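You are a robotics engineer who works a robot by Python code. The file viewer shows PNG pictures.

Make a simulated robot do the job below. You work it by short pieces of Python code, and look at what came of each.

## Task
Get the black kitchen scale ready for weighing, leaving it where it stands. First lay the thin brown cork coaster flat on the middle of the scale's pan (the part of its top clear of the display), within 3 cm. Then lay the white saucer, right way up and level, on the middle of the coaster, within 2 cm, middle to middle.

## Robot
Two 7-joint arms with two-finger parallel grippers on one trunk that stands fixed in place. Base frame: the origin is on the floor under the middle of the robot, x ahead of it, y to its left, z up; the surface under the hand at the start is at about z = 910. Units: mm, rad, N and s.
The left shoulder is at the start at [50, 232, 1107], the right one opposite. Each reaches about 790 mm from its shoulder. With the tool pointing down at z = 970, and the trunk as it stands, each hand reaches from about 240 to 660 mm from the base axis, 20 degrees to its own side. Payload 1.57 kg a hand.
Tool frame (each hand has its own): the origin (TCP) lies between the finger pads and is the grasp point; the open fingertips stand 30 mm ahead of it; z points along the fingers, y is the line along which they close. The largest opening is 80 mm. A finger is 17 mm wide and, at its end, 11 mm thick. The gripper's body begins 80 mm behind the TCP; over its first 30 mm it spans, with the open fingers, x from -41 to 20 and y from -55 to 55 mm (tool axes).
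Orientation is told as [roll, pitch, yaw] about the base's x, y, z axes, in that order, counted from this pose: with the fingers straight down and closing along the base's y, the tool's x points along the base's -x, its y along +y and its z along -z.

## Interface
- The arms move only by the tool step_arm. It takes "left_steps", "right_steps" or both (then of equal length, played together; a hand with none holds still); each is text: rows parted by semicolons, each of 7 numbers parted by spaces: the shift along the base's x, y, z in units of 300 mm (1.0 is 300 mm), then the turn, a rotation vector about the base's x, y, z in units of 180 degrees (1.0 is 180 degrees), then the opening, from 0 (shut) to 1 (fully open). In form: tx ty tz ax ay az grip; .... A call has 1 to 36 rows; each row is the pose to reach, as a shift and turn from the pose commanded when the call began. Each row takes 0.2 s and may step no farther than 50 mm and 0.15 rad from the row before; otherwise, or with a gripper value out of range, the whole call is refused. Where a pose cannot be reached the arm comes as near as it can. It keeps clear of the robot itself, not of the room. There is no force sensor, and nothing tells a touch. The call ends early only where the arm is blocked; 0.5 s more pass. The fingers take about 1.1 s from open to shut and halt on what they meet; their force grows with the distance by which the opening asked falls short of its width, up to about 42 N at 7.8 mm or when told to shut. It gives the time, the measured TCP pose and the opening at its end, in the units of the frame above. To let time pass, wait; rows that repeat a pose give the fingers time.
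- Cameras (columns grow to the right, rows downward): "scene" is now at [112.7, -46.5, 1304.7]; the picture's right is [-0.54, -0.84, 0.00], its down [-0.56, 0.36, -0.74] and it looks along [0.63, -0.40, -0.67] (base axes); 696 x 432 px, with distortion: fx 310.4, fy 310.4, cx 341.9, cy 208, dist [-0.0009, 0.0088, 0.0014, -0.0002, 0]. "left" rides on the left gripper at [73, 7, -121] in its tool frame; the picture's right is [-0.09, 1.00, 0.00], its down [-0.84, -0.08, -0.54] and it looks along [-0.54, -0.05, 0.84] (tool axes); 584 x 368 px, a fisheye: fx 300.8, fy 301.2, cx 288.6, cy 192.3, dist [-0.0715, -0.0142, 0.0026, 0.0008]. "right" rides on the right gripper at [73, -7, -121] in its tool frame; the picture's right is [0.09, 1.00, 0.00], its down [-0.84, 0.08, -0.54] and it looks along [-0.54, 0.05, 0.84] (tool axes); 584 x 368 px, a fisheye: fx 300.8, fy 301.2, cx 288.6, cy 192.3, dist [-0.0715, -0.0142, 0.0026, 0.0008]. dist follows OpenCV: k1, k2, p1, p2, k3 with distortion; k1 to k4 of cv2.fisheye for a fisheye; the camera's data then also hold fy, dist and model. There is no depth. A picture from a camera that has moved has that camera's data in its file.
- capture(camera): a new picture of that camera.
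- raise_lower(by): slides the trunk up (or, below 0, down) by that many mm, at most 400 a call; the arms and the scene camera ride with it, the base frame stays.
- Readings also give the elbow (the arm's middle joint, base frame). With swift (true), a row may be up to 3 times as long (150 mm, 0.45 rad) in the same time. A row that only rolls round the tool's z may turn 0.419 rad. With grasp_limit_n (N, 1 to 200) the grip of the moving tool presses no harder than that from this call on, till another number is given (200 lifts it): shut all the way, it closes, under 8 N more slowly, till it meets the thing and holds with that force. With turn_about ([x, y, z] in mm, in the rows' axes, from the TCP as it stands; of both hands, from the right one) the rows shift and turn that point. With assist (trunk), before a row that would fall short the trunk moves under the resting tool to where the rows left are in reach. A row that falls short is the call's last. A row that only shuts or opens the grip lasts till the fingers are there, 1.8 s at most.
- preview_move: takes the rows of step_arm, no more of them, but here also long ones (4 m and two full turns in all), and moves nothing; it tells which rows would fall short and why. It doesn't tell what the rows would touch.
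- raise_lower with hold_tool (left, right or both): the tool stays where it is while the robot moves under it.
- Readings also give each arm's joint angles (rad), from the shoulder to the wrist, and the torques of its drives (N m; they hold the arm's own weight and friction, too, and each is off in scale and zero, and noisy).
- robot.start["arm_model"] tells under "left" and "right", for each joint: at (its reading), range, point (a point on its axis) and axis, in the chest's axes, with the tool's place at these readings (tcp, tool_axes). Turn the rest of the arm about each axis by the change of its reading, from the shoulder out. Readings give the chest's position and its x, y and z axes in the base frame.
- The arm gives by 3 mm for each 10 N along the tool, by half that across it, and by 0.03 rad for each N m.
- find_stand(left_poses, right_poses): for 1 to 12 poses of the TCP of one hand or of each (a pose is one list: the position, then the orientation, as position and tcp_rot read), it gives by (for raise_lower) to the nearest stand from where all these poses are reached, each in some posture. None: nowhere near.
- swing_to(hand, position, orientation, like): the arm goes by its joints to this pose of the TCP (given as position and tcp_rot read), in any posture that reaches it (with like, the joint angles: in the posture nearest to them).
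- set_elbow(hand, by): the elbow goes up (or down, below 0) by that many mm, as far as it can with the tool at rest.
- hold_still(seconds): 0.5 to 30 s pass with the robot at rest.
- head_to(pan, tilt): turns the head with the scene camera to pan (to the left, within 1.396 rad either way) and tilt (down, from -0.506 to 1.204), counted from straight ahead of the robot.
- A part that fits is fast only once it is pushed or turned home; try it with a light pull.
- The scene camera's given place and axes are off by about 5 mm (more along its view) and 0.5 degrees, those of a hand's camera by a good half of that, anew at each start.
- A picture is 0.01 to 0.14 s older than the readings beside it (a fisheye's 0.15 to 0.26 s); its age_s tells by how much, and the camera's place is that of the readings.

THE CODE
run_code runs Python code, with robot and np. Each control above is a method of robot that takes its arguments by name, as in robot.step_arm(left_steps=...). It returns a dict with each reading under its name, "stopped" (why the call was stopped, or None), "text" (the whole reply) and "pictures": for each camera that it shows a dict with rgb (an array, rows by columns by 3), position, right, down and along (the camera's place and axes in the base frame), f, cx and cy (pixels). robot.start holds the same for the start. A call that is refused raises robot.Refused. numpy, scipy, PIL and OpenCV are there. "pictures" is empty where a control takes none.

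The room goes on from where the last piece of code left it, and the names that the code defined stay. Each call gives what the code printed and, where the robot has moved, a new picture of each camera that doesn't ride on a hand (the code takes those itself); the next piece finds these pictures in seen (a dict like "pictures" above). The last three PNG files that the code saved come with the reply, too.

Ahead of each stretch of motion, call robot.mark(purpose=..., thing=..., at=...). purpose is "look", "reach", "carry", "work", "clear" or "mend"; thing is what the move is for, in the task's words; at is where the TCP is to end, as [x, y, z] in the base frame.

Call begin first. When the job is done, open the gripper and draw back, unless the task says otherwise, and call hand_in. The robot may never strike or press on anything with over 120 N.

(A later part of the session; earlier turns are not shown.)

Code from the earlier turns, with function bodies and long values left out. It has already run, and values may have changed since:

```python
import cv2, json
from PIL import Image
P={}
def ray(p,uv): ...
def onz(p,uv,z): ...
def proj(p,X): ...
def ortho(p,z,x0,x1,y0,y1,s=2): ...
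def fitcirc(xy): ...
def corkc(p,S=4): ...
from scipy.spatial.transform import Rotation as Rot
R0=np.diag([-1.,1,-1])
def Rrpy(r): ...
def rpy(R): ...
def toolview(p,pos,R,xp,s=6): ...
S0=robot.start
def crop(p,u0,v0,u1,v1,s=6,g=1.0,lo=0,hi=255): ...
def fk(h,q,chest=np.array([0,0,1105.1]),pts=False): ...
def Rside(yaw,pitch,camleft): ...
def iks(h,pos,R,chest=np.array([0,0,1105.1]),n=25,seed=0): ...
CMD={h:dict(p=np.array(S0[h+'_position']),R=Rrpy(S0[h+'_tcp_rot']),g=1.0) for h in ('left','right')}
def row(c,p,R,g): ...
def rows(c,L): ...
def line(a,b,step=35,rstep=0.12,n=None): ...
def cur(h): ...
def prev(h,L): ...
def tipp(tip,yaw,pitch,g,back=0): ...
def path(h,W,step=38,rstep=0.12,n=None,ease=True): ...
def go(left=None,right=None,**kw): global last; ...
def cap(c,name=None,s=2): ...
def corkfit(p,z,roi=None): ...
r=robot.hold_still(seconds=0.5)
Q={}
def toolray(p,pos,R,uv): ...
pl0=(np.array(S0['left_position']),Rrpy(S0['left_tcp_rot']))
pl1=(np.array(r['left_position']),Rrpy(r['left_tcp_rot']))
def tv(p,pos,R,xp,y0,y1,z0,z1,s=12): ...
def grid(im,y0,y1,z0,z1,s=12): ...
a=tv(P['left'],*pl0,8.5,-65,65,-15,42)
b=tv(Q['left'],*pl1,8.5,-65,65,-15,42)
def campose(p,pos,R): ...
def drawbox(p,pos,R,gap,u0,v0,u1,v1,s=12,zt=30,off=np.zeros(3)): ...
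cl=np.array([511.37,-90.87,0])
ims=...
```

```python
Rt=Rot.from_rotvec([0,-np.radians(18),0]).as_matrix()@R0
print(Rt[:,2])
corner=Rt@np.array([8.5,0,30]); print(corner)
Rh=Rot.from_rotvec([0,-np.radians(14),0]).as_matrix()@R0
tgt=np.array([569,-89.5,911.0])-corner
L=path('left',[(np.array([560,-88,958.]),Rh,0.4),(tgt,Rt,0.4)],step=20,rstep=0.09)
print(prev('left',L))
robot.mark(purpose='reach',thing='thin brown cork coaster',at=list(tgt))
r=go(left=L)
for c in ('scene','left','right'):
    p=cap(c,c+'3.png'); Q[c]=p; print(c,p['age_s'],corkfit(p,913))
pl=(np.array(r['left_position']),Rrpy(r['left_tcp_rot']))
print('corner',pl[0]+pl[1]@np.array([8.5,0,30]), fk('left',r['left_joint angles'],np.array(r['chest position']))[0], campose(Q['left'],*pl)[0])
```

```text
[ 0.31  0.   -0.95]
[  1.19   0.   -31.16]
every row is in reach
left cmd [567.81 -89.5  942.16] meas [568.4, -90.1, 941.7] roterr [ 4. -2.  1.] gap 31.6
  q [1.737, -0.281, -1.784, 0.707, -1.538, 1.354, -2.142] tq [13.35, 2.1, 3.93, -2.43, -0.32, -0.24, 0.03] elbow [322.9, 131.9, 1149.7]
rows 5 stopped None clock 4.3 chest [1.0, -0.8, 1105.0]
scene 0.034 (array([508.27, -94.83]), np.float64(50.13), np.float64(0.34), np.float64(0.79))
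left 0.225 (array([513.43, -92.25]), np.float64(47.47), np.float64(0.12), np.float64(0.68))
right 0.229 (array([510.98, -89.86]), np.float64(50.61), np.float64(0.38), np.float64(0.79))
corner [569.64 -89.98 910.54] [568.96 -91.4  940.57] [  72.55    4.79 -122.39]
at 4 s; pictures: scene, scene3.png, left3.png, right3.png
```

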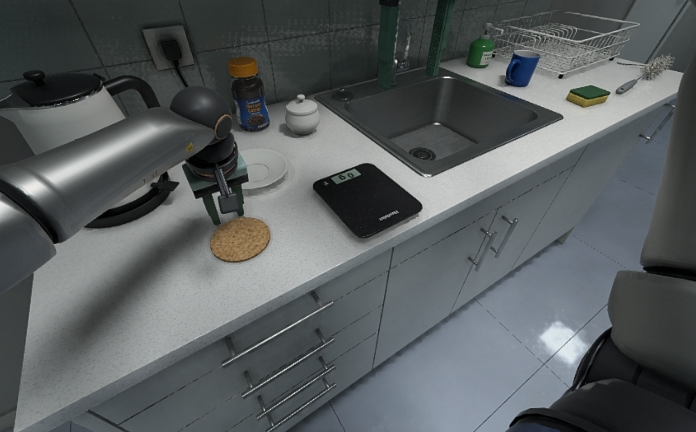

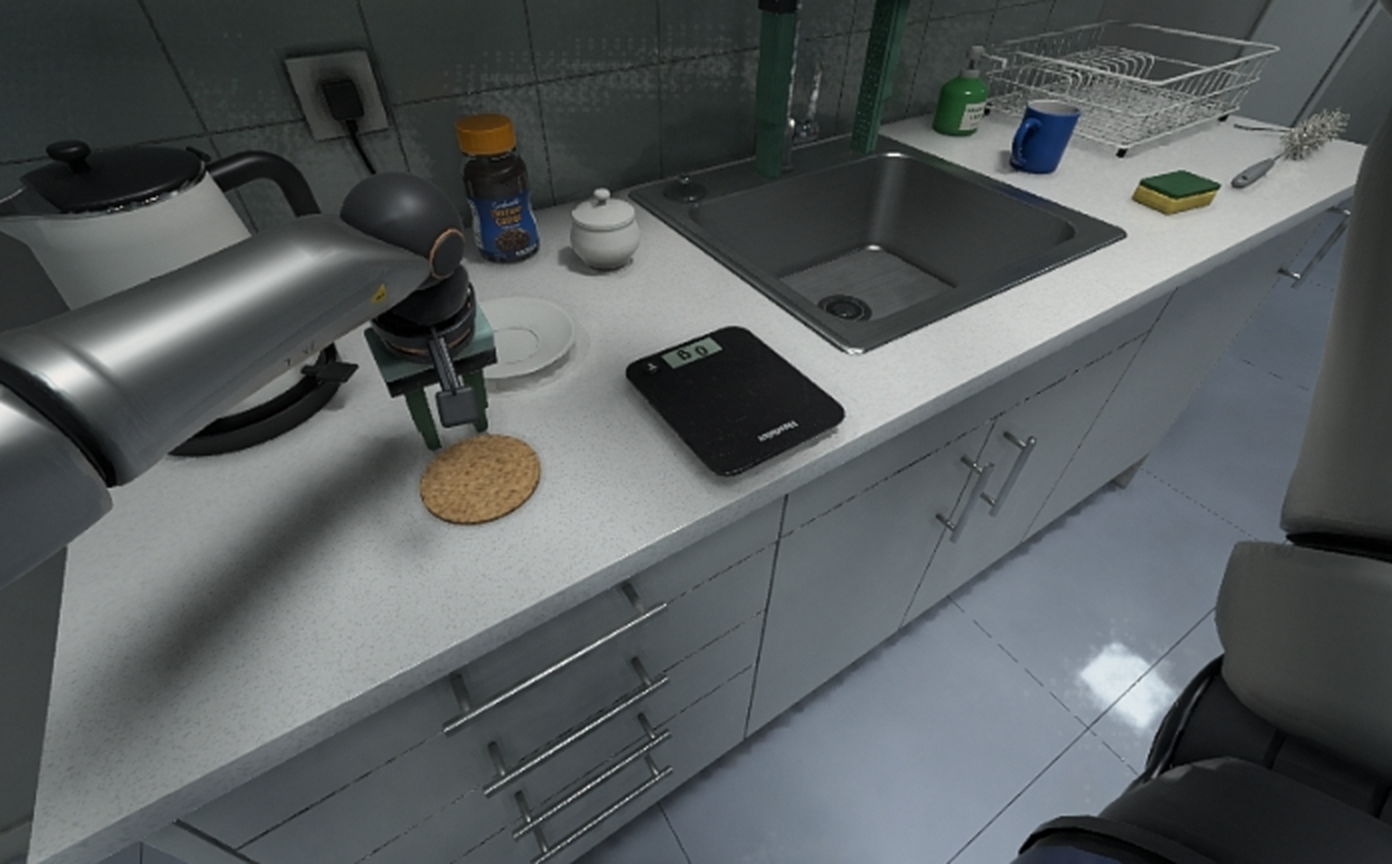

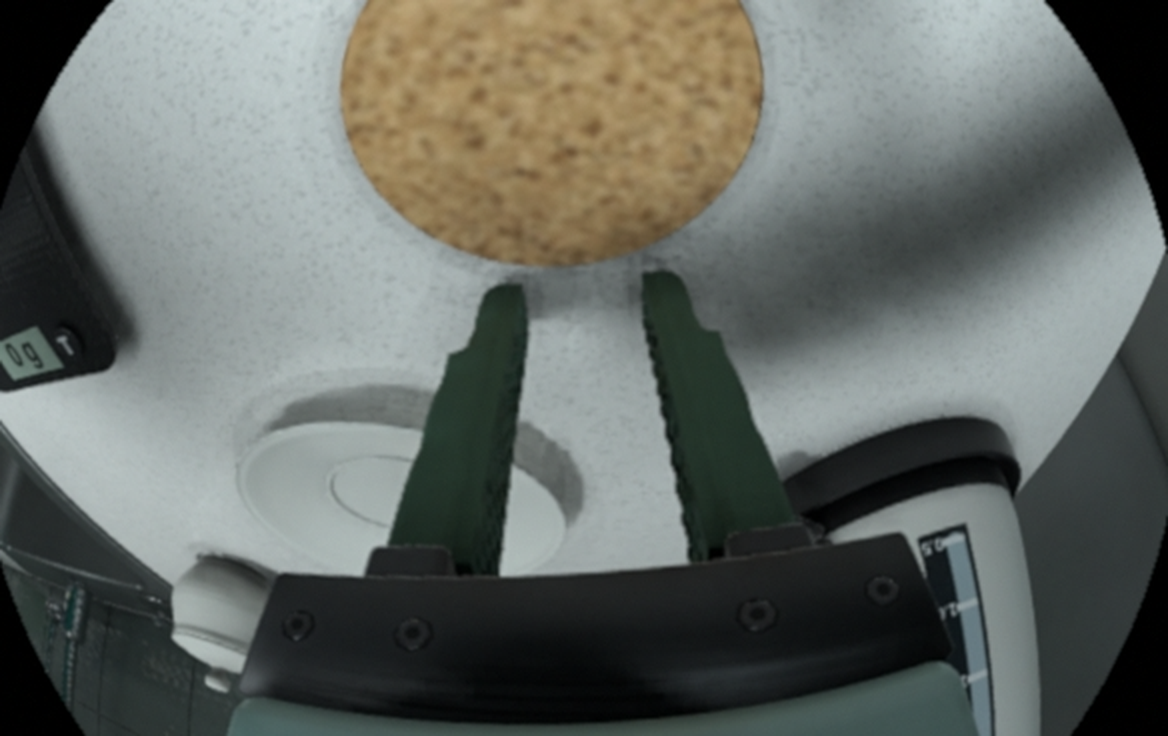

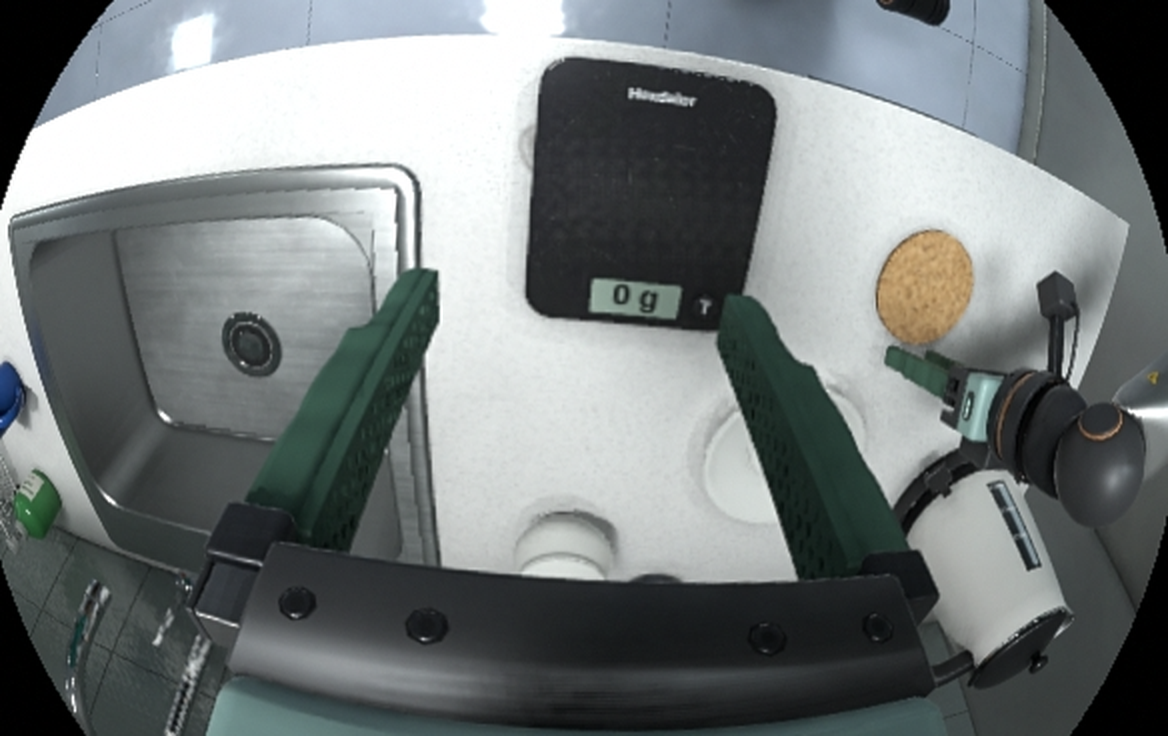

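```python
tgt=np.array([437.5,-91,911.0])-corner
p0=CMD['left']['p']
fr=np.array([0.06,0.17,0.33,0.51,0.68,0.82,0.92,0.98,1.0])
L=[(p0+(tgt-p0)*t,Rt,0.4) for t in fr]
robot.mark(purpose='work',thing='thin brown cork coaster',at=list(tgt))
r=go(left=L)
for c in ('scene','left','right'):
    p=cap(c,c+'3.png'); Q[c]=p
    try: print(c,p['age_s'],corkfit(p,913))
    except Exception as e: print(c,e)
pl=(np.array(r['left_position']),Rrpy(r['left_tcp_rot']))
print('corner',pl[0]+pl[1]@np.array([8.5,0,30]))
Image.fromarray(np.hstack([ortho(Q[c],912,320,480,-170,-10,3.5) for c in Q])).save('o.png')
```

```text
left cmd [436.31 -91.   942.16] meas [437.3, -92.3, 942.8] roterr [ 2. -2.  3.] gap 31.7
  q [1.892, -0.094, -1.799, 1.461, -1.541, 1.347, -1.588] tq [10.4, 2.7, 5.78, -2.84, -0.24, 0.0, -0.03] elbow [327.9, 184.8, 1193.0]
rows 9 stopped None clock 6.4 chest [-0.5, 0.0, 1107.6]
scene 0.029 (array([384.62, -94.26]), np.float64(49.21), np.float64(0.3), np.float64(0.67))
left 0.22 (array([389.35, -90.76]), np.float64(49.3), np.float64(0.26), np.float64(0.68))
right 0.223 (array([390.66, -89.53]), np.float64(50.46), np.float64(0.33), np.float64(0.65))
corner [438.54 -92.24 911.64]
at 6 s; pictures: scene, left3.png, right3.png, o.png
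```

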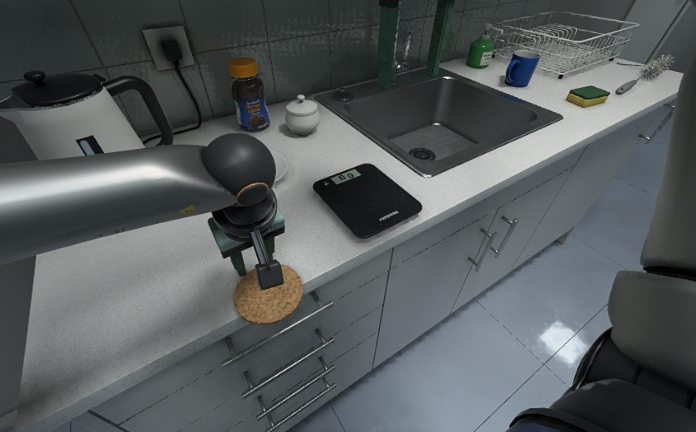

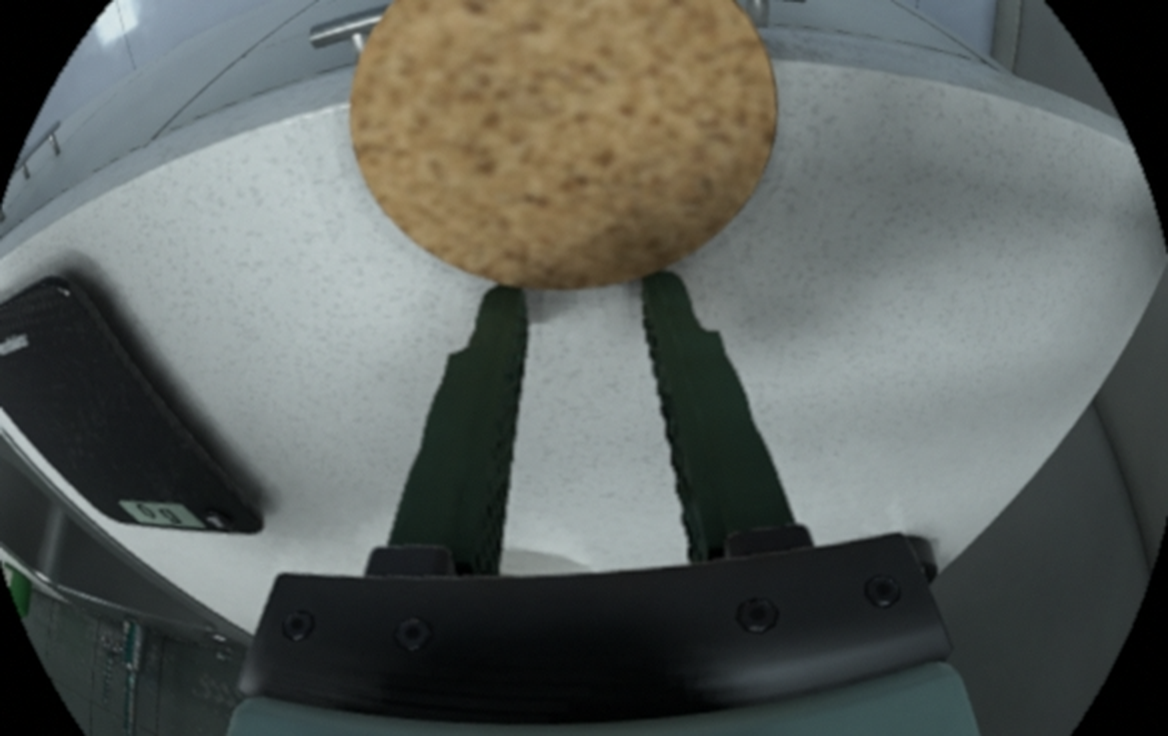

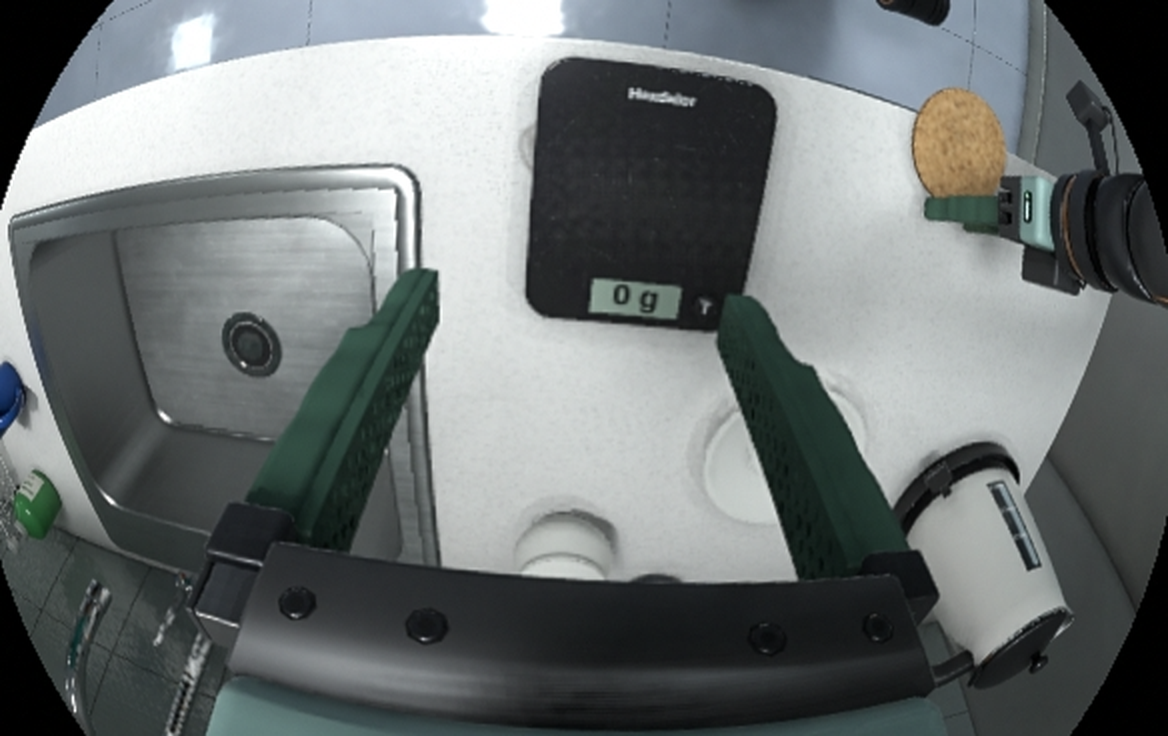

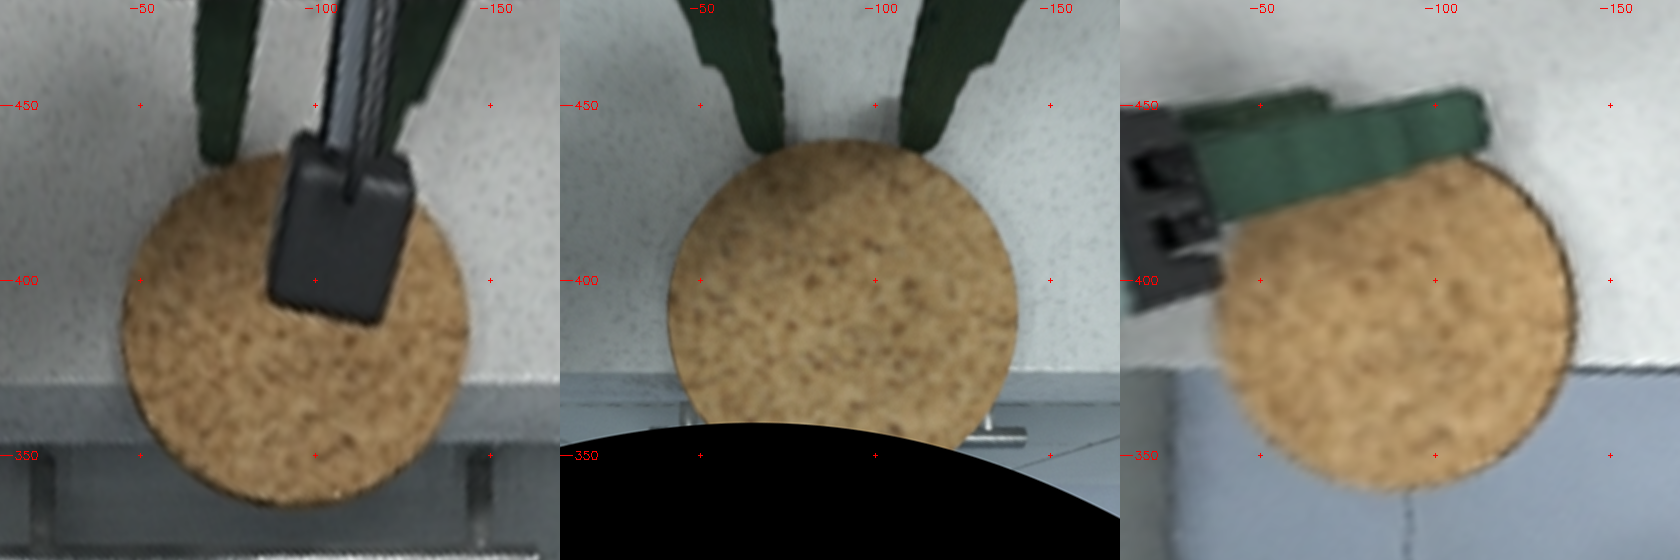

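```python
def slerp(Ra,Rb,t): return Rot.from_rotvec(Rot.from_matrix(Rb@Ra.T).as_rotvec()*t).as_matrix()@Ra
YAW=53
Rp=Rside(YAW,0,True); tipG=np.array([364.5,-111.5,911.5])
pre=tipp(tipG,YAW,0,0.35,back=32)
Ra=CMD['right']['R']
def tw(tip,R,g): return (np.array(tip,float)-30*R[:,2],R,g)
LR=path('right',[tw([395,-255,1035],slerp(Ra,Rp,0.55),0.55),tw([350,-152,935],slerp(Ra,Rp,0.94),0.35),pre],step=40,rstep=0.125)
LR.append(LR[-1])
print(len(LR),prev('right',LR))
LL=path('left',[(CMD['left']['p']+[8,4,30],Rt,0.4),(np.array([450,50,1085.]),R0,0.4)],step=42)
print(len(LL),prev('left',LL))
for p,R,g in LR: print(p+30*R[:,2], p-100*R[:,2]-41*R[:,0]-50*R[:,1], round(g,2))
```

```text
17 every row is in reach
6 every row is in reach
[ 451.03 -368.73 1134.53] [ 487.96 -427.76 1261.93] 0.96
[ 445.45 -358.7  1125.87] [ 477.57 -428.13 1249.27] 0.91
[ 439.11 -346.83 1115.6 ] [ 465.57 -427.53 1233.36] 0.86
[ 432.16 -333.25 1103.84] [ 452.23 -425.57 1214.09] 0.8
[ 424.71 -318.17 1090.74] [ 437.81 -421.88 1191.51] 0.74
[ 416.88 -301.88 1076.52] [ 422.63 -416.17 1165.88] 0.69
[ 408.79 -284.68 1061.41] [ 407.04 -408.27 1137.59] 0.63
[ 400.54 -266.95 1045.69] [ 391.37 -398.12 1107.25] 0.58
[ 392.19 -248.97 1029.64] [ 375.93 -385.74 1075.56] 0.53
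[ 383.42 -230.11 1013.34] [ 360.59 -370.37 1043.1 ] 0.48
[ 374.61 -210.94  996.64] [ 345.94 -352.62 1010.27] 0.44
[ 366.35 -192.4   979.57] [ 332.64 -333.61  977.63] 0.4
[ 359.07 -175.28  962.3 ] [ 321.19 -314.48  945.84] 0.37
[ 353.05 -160.2   945.25] [ 311.86 -296.26  915.74] 0.35
[ 348.46 -147.49  928.59] [ 304.76 -279.82  887.82] 0.35
[ 345.24 -137.06  911.5 ] [ 299.75 -265.55  861.5 ] 0.35
[ 345.24 -137.06  911.5 ] [ 299.75 -265.55  861.5 ] 0.35
at 6 s; pictures: scene
```

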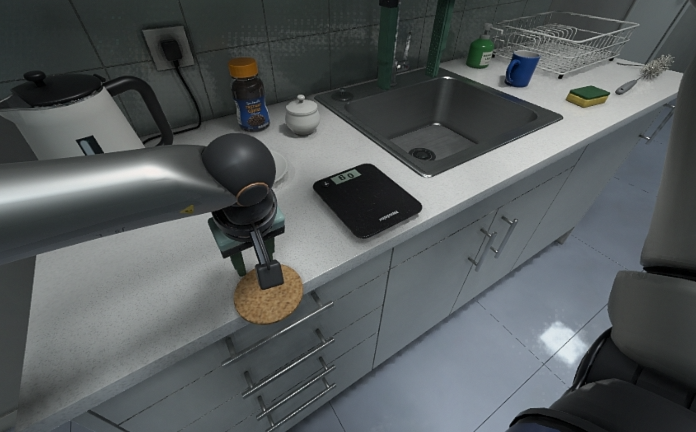

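```python
def soft(L):
    (p0,Ra,g0),(p1,Rb,g1)=L[-2],L[-1]
    return L[:-1]+[(p0+(p1-p0)*0.85,slerp(Ra,Rb,0.85),g1),L[-1]]
LR=soft(LR[:-1])
robot.mark(purpose='clear',thing='thin brown cork coaster',at=[450,50,1085])
r=go(left=LL)
robot.mark(purpose='reach',thing='thin brown cork coaster',at=list(tipG-30*Rp[:,2]))
r=go(right=LR)
for c in ('scene','left','right'):
    p=cap(c,c+'3.png'); Q[c]=p
    try: print(c,p['age_s'],corkfit(p,913))
    except Exception as e: print(c,e)
```

```text
left cmd [ 450.   50. 1085.] meas [449.4, 47.3, 1085.5] roterr [-3.  2. -3.] gap 31.6
  q [2.028, 0.267, -1.599, 1.346, -1.154, 1.752, -2.033] tq [11.29, 0.8, 5.34, -3.38, -0.15, 0.07, -0.04] elbow [309.6, 291.3, 1232.6]
rows 6 stopped None clock 8.1 chest [-0.3, -0.7, 1107.2]
right cmd [ 327.19 -161.02  911.5 ] meas [326.9, -159.1, 912.3] roterr [ 4.  1. -3.] gap 28.4
  q [-0.597, 0.459, 0.213, 2.337, 1.894, -0.763, 0.255] tq [0.06, 4.2, 2.07, 4.94, 0.78, 0.08, 0.01] elbow [-80.9, -365.3, 881.3]
rows 17 stopped None clock 11.8 chest [-0.5, 0.6, 1107.4]
scene 0.049 (array([385.44, -94.19]), np.float64(49.88), np.float64(0.33), np.float64(0.93))
left 0.24 (array([388.52, -90.42]), np.float64(49.02), np.float64(0.25), np.float64(1.0))
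right 0.21 (array([ 359.78, -104.34]), np.float64(45.97), np.float64(0.38), np.float64(0.14))
at 12 s; pictures: scene, scene3.png, left3.png, right3.png
```

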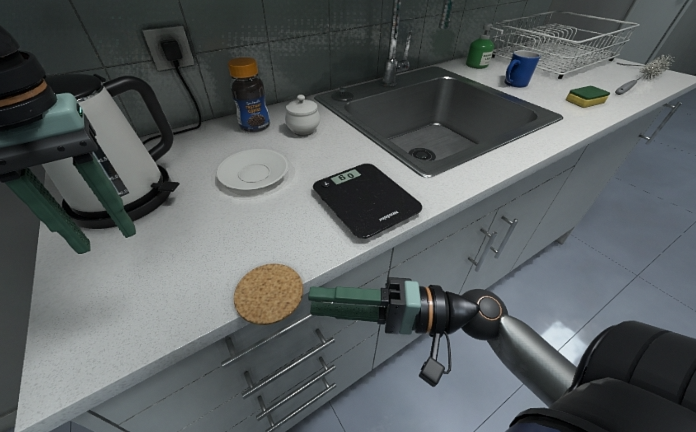

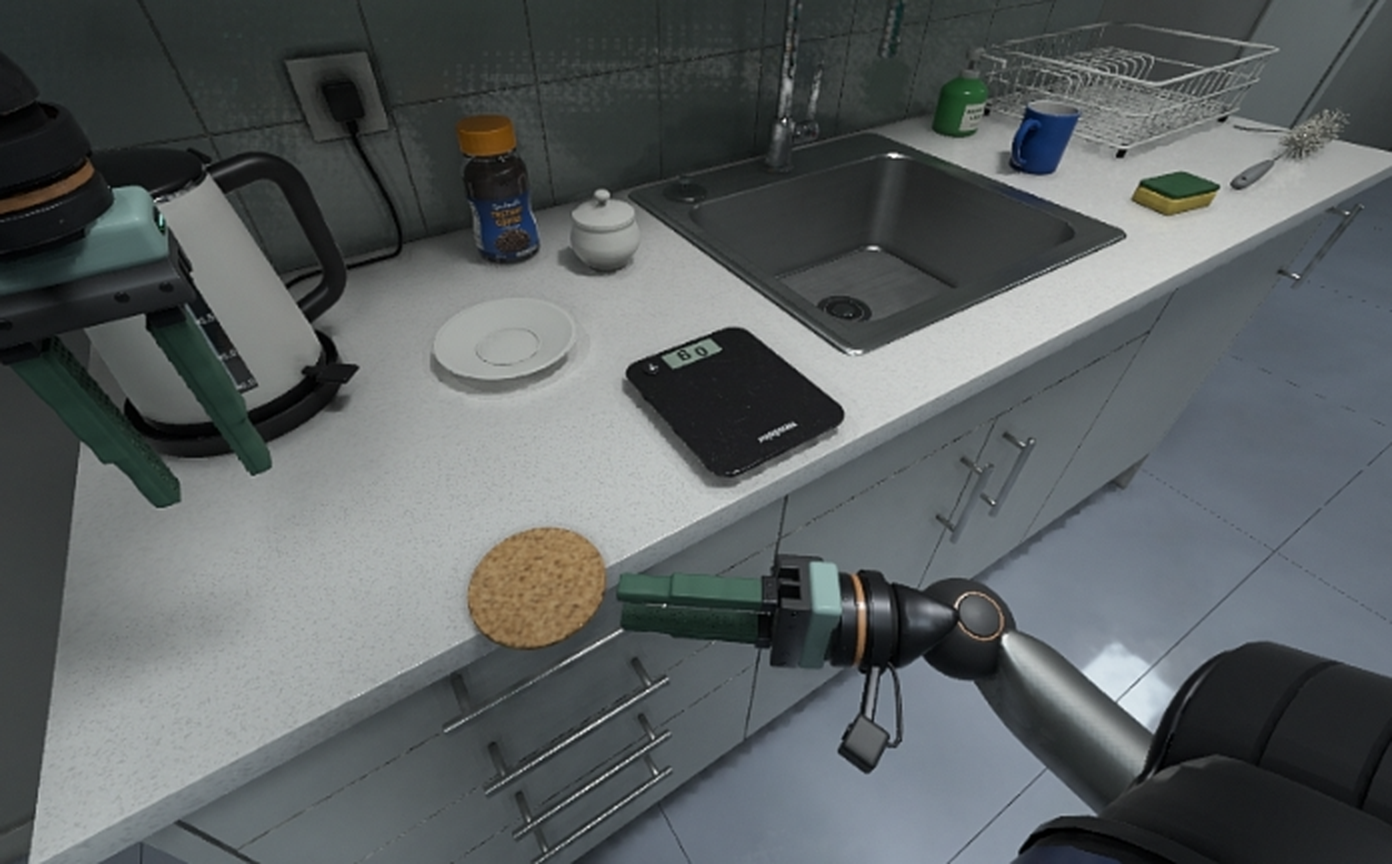

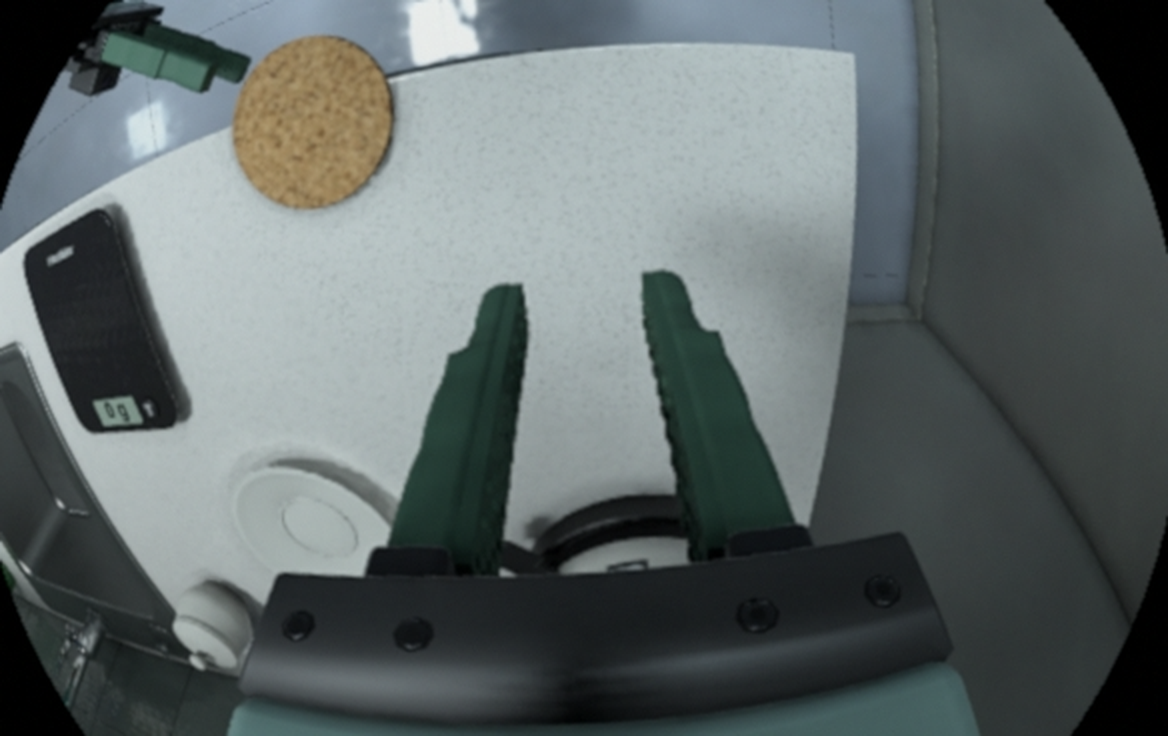

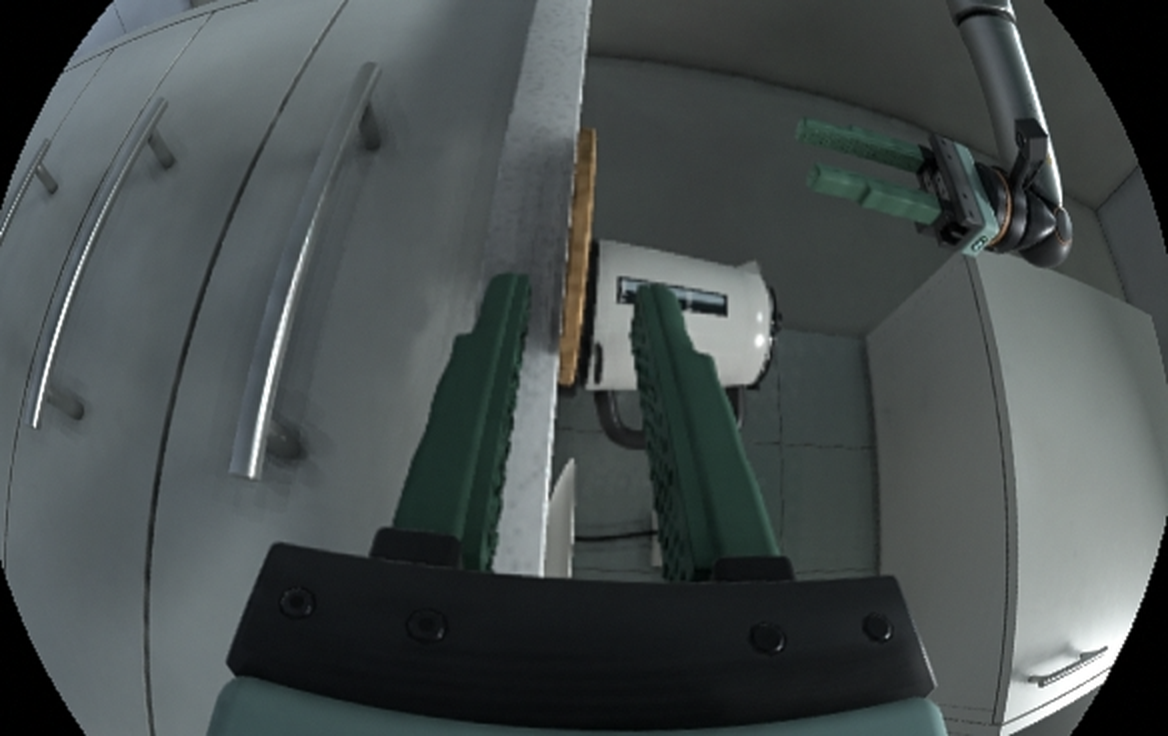

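```python
pr=(np.array(r['right_position']),Rrpy(r['right_tcp_rot']))
RS=Q['right']; print(RS['position'],campose(RS,*pr)[0])
def vplane(p,c,a,b0,b1,z0,z1,s=10,g=0.6):
    # vertical plane through c (xy) along the horizontal unit a
    bs=np.arange(b0,b1,1/s); zs=np.arange(z1,z0,-1/s); B,Z=np.meshgrid(bs,zs)
    X=np.stack([c[0]+B.ravel()*a[0],c[1]+B.ravel()*a[1],Z.ravel()],1)
    uv=proj(p,X).astype(np.float32).reshape(B.shape+(2,))
    im=cv2.remap(p['rgb'],uv[...,0],uv[...,1],cv2.INTER_CUBIC); im=(255*(im/255.)**g).astype(np.uint8).copy()
    for b in range(int(np.ceil(b0/10)*10),int(b1),10):
        for z in range(int(np.ceil(z0/5)*5),int(z1),5): cv2.drawMarker(im,(int((b-b0)*s),int((z1-z)*s)),(255,0,0),cv2.MARKER_CROSS,5,1)
        cv2.putText(im,str(b),(int((b-b0)*s)-10,12),0,0.4,(255,0,0),1)
    for z in range(int(np.ceil(z0/5)*5),int(z1),5): cv2.putText(im,str(z),(0,int((z1-z)*s)+4),0,0.4,(255,0,0),1)
    return im
def perp(p,c):
    d=np.array(c[:2])-p['position'][:2]; d/=np.linalg.norm(d); return np.array([d[1],-d[0]])
tipc=pr[0]+pr[1]@np.array([8.5,0,30])
c1=np.array([388.5,-90.5]); d=c1-RS['position'][:2]; d/=np.linalg.norm(d); near=c1-49.5*d
a=vplane(RS,tipc,perp(RS,tipc),-80,80,880,945); b=vplane(RS,near,perp(RS,near),-80,80,895,930); c=vplane(RS,[676,-180],perp(RS,[676,-180]),-90,70,895,945)
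Image.fromarray(np.vstack([a,b,c])).save('v.png')
Image.fromarray(np.hstack([ortho(Q[c],929,590,770,-270,-90,4) for c in ('scene','left')])).save('o.png')
```

```text
[ 195.6 -212.4  905.4] [  72.37   -6.85 -121.84]
at 12 s; pictures: v.png, o.png
```

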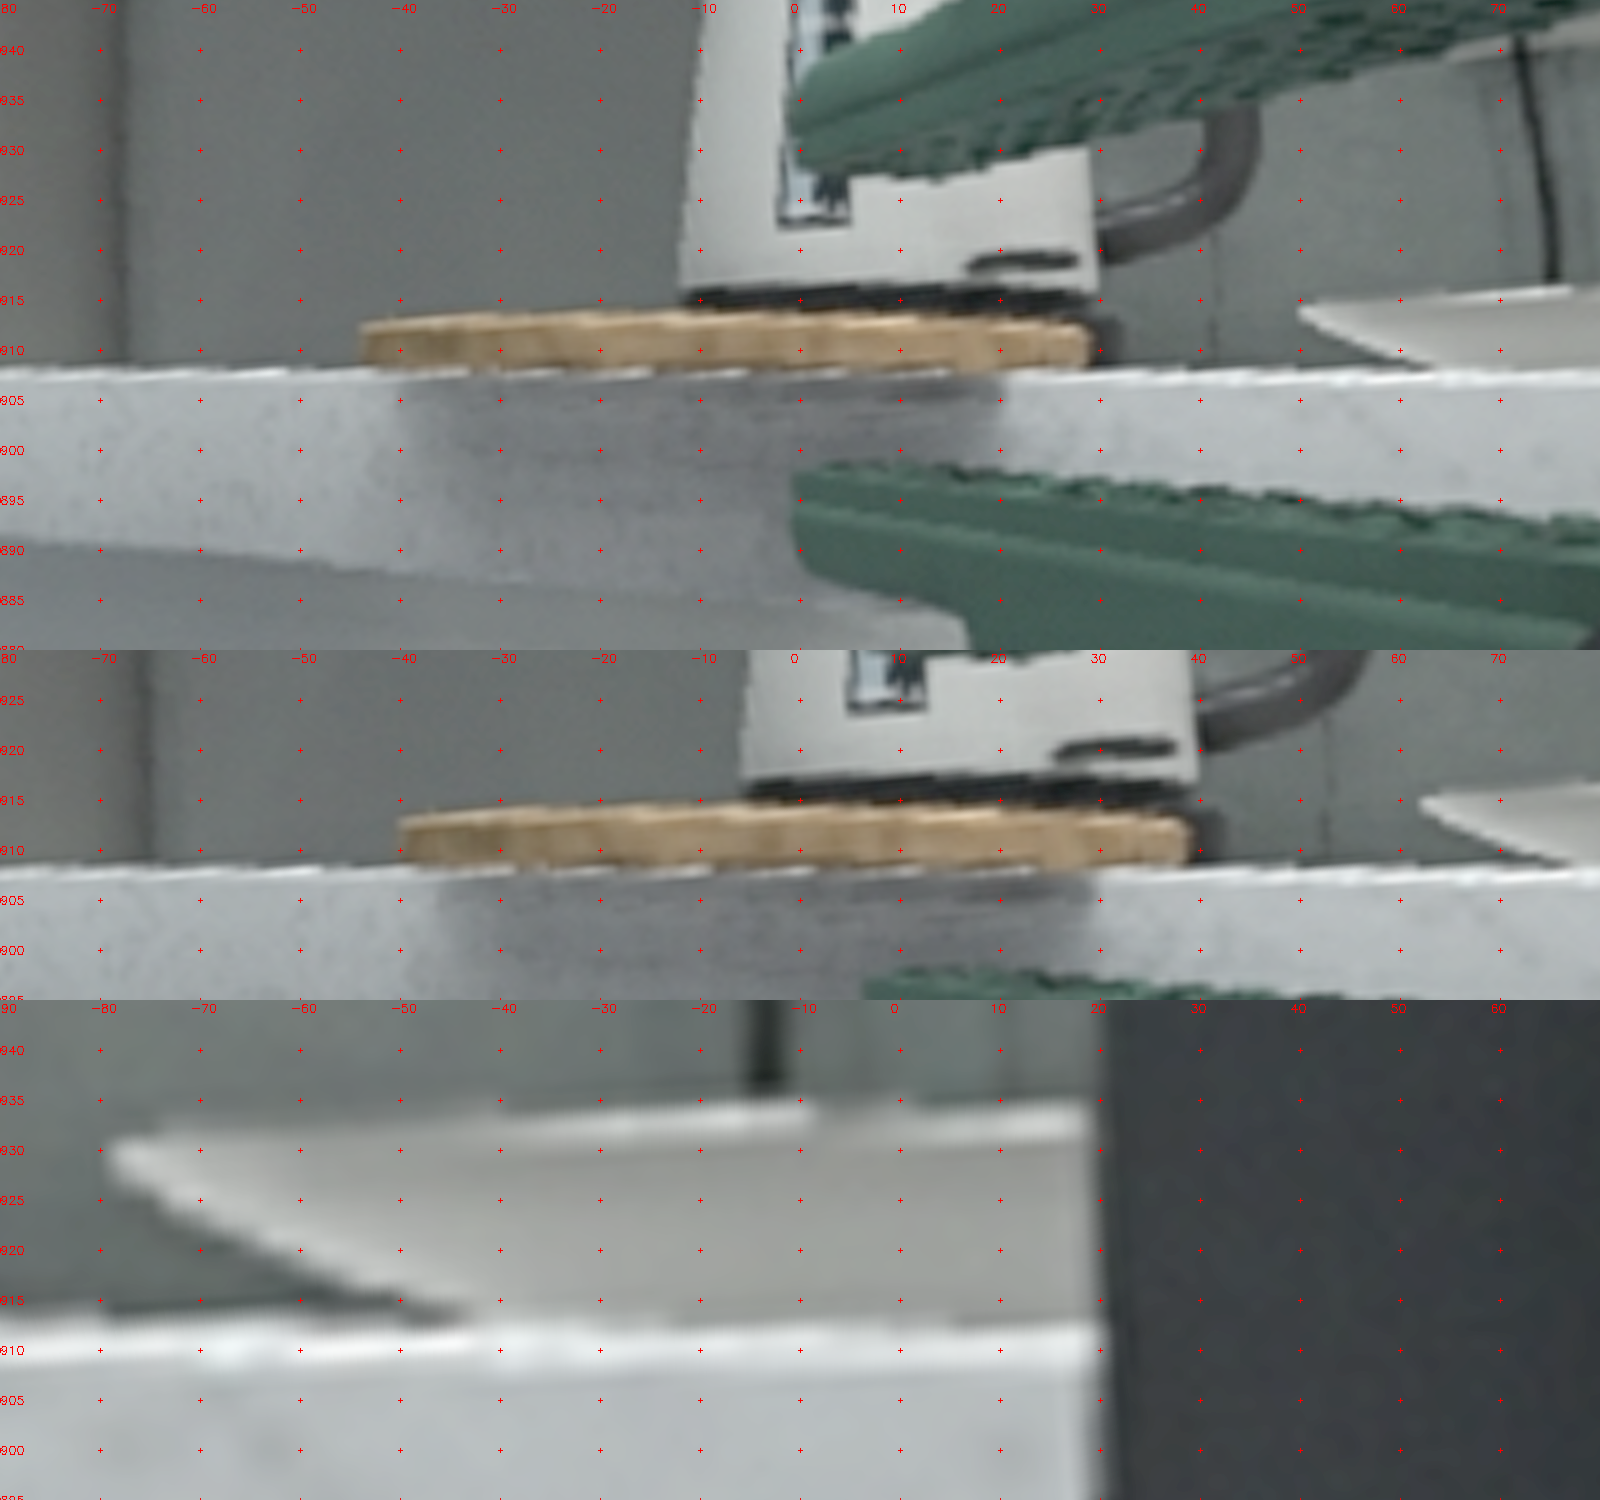

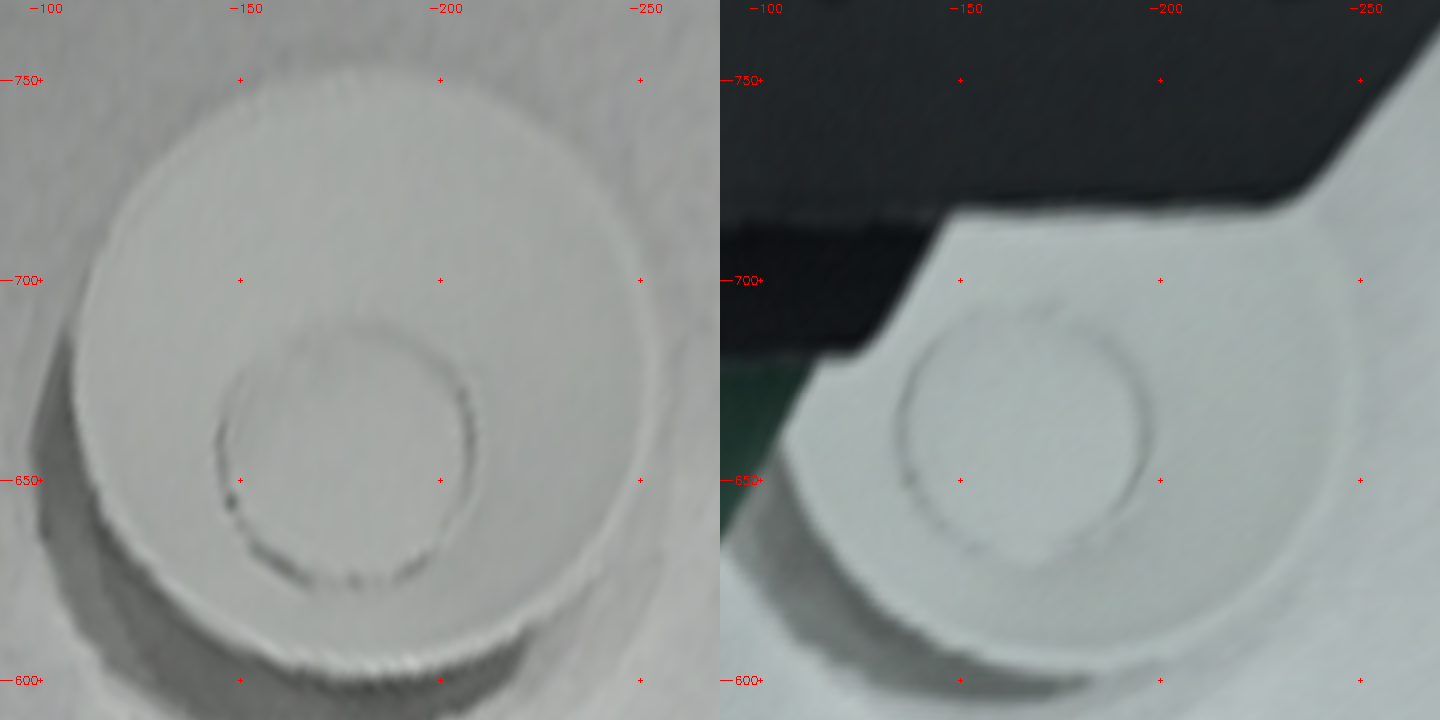

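```python
tg=np.array([364.5,-112.5,909.9])
w=tipp(tg,YAW,0,0.35)
p0=CMD['right']['p']
L=[(np.r_[(p0+(w[0]-p0)*t)[:2],909.9],Rp,g) for t,g in ((0.35,0.33),(0.8,0.28),(1.0,0.22))]+[(w[0],Rp,0.0)]
r=go(right=L,grasp_limit_n=20)
for c in ('scene','left','right'):
    p=cap(c,c+'3.png'); Q[c]=p
    try: print(c,p['age_s'],corkfit(p,913.5))
    except Exception as e: print(c,e)
```

```text
right cmd [ 346.45 -136.46  909.9 ] meas [346.8, -136.8, 913.2] roterr [ 4. -5. -4.] gap 5.4
  q [-0.49, 0.489, 0.08, 2.316, 1.791, -0.672, 0.33] tq [-0.64, 3.63, 1.36, 3.15, 0.0, -0.23, -0.02] elbow [-56.6, -372.6, 869.8]
rows 4 stopped None clock 13.5 chest [-0.7, 0.7, 1107.0]
scene 0.045 (array([384.98, -94.87]), np.float64(50.64), np.float64(0.32), np.float64(0.64))
left 0.236 (array([388.51, -90.56]), np.float64(49.32), np.float64(0.38), np.float64(0.74))
right 0.239 (array([ 359.04, -113.  ]), np.float64(45.71), np.float64(0.3), np.float64(0.25))
at 14 s; pictures: scene, scene3.png, left3.png, right3.png
```

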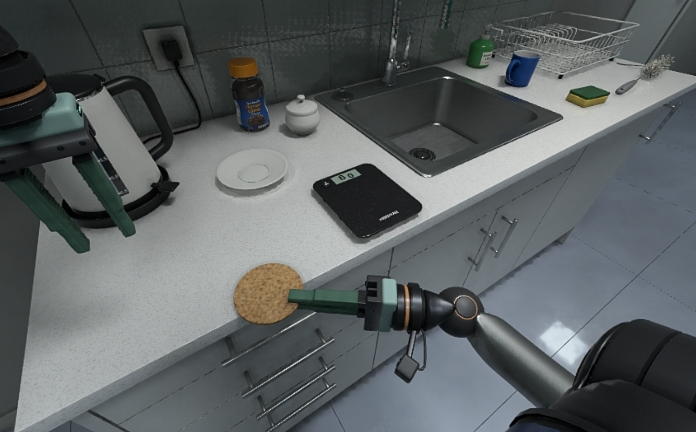

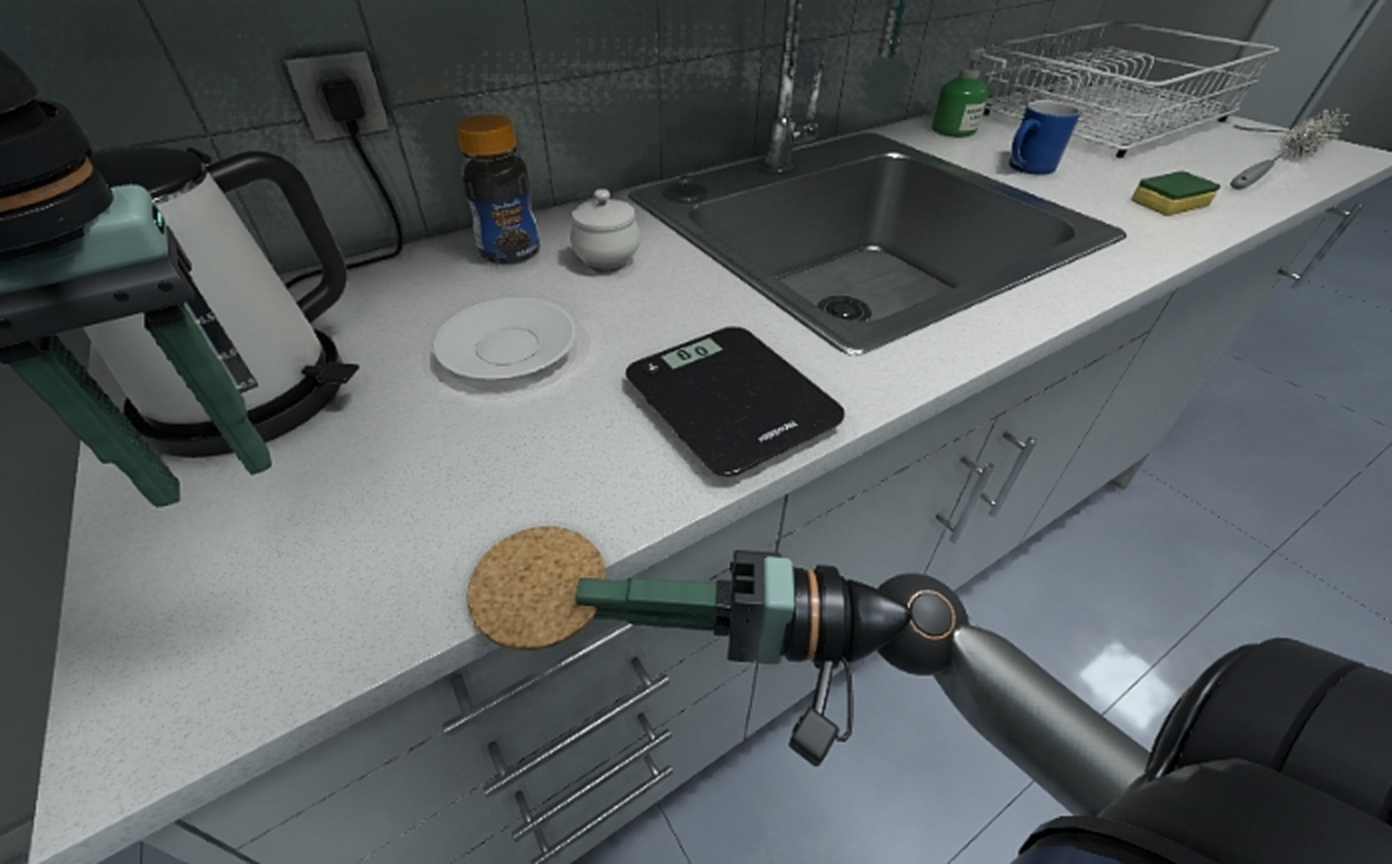

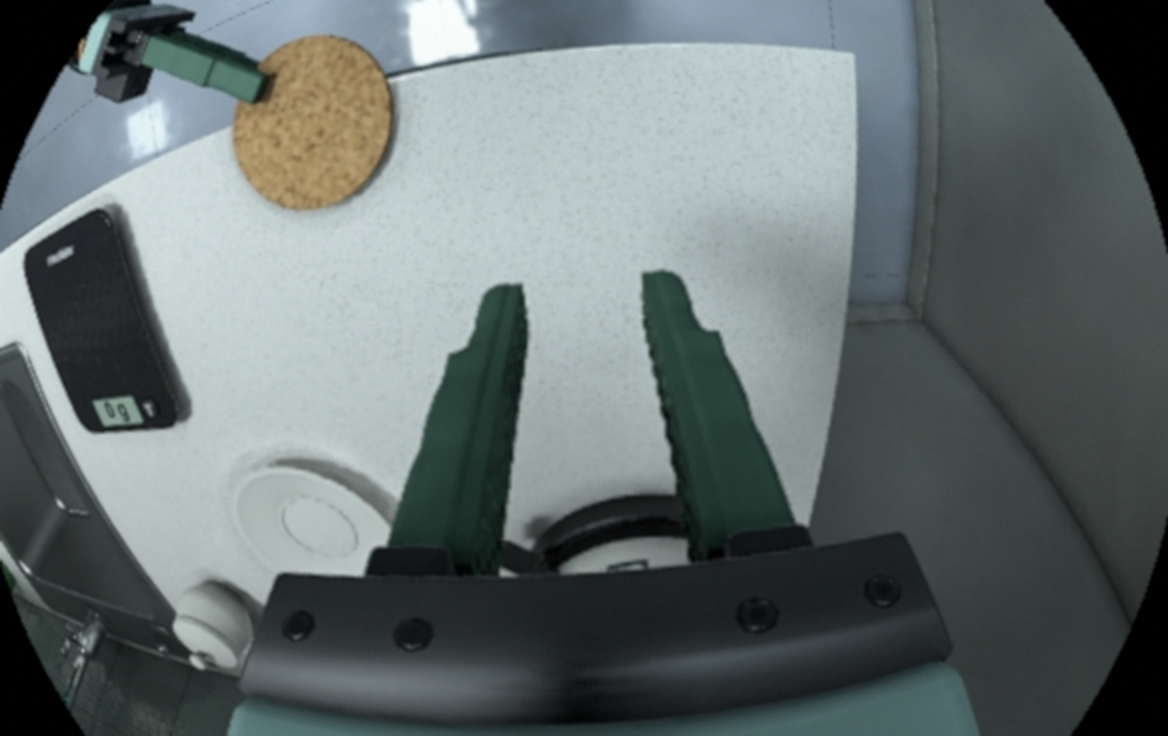

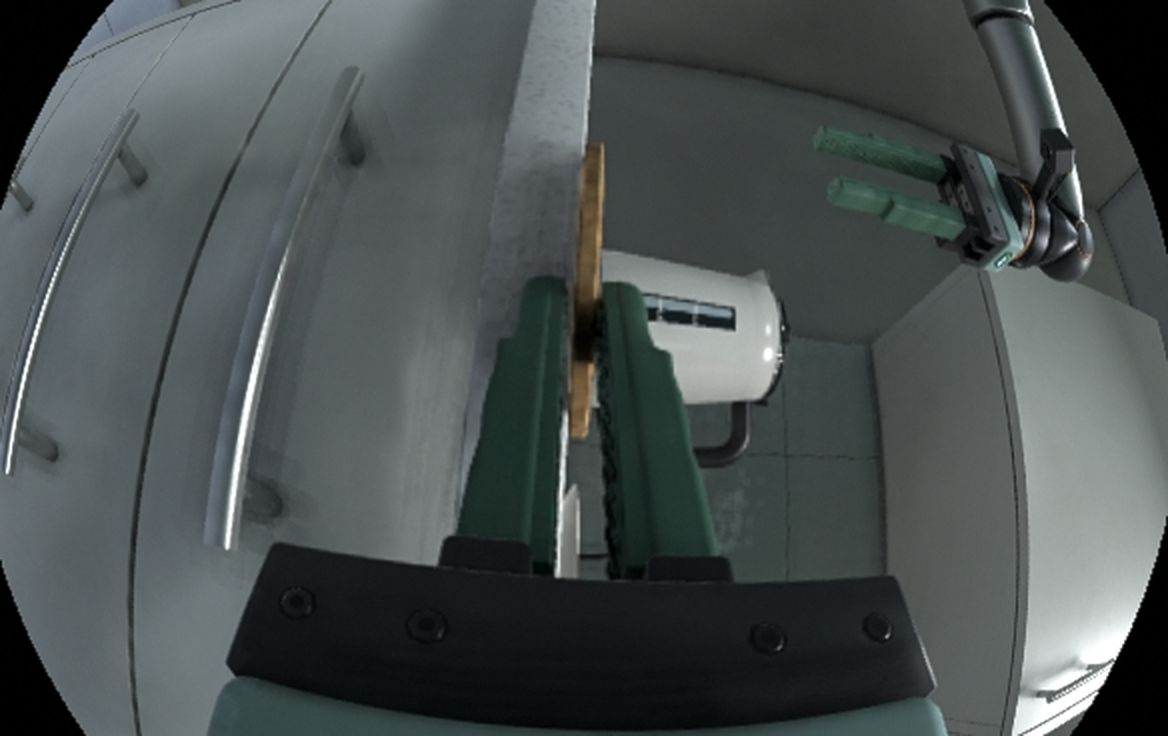

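```python
Ft=np.array([-5.4,-2.7,111.5])   # far bottom edge of the coaster in the tool frame
u=np.array([np.cos(np.radians(YAW)),np.sin(np.radians(YAW)),0])
PAN=np.array([461,-328.5,928.])
def byF(F,pitch,g=0.0,yaw=YAW):
    R=Rside(yaw,pitch,True); return (np.array(F,float)-R@Ft,R,g)
F0=CMD['right']['p']+Rp@Ft; print(F0)
Fe=PAN+49.5*u
L=soft(path('right',[byF(F0+[2,-6,28],3),byF([465,-195,968],26),byF(Fe+[0,0,12],40)],step=36,rstep=0.1))
print(len(L),prev('right',L))
for p,R,g in L: print(p,p+R@Ft)
robot.mark(purpose='carry',thing='thin brown cork coaster',at=list(byF(Fe,40)[0]))
r=go(right=L)
for c in ('scene','left','right'):
    p=cap(c,c+'3.png'); Q[c]=p
```

```text
[417.86 -50.66 907.2 ]
10 every row is in reach
[ 347.6  -139.56  933.88] [418.93 -53.88 927.55]
[ 351.04 -148.42  955.83] [422.07 -63.14 943.54]
[ 359.65 -169.87  978.59] [429.9  -85.62 957.75]
[ 372.88 -202.45  999.76] [ 441.63 -120.2   968.5 ]
[ 388.2  -239.8  1014.59] [ 454.65 -160.59  972.39]
[ 402.38 -273.93 1019.3 ] [ 466.   -198.48  967.07]
[ 415.18 -304.09 1018.9 ] [ 475.69 -232.76  957.92]
[ 426.81 -331.1  1017.  ] [ 484.19 -263.92  948.71]
[ 434.72 -349.33 1014.23] [ 489.81 -285.19  941.29]
[ 436.12 -352.55 1013.74] [ 490.79 -288.97  940.  ]
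right cmd [ 436.12 -352.55 1013.74] meas [436.1, -351.2, 1014.6] roterr [-2. -3. -3.] gap 5.1
  q [-0.063, 1.445, 0.309, 1.841, 2.066, -1.157, 0.845] tq [6.77, 10.25, 5.47, 1.1, 0.38, 0.33, 0.01] elbow [66.8, -524.5, 1075.3]
rows 10 stopped None clock 15.9 chest [-0.1, -0.6, 1107.3]
at 16 s; pictures: scene, scene3.png, left3.png, right3.png
```

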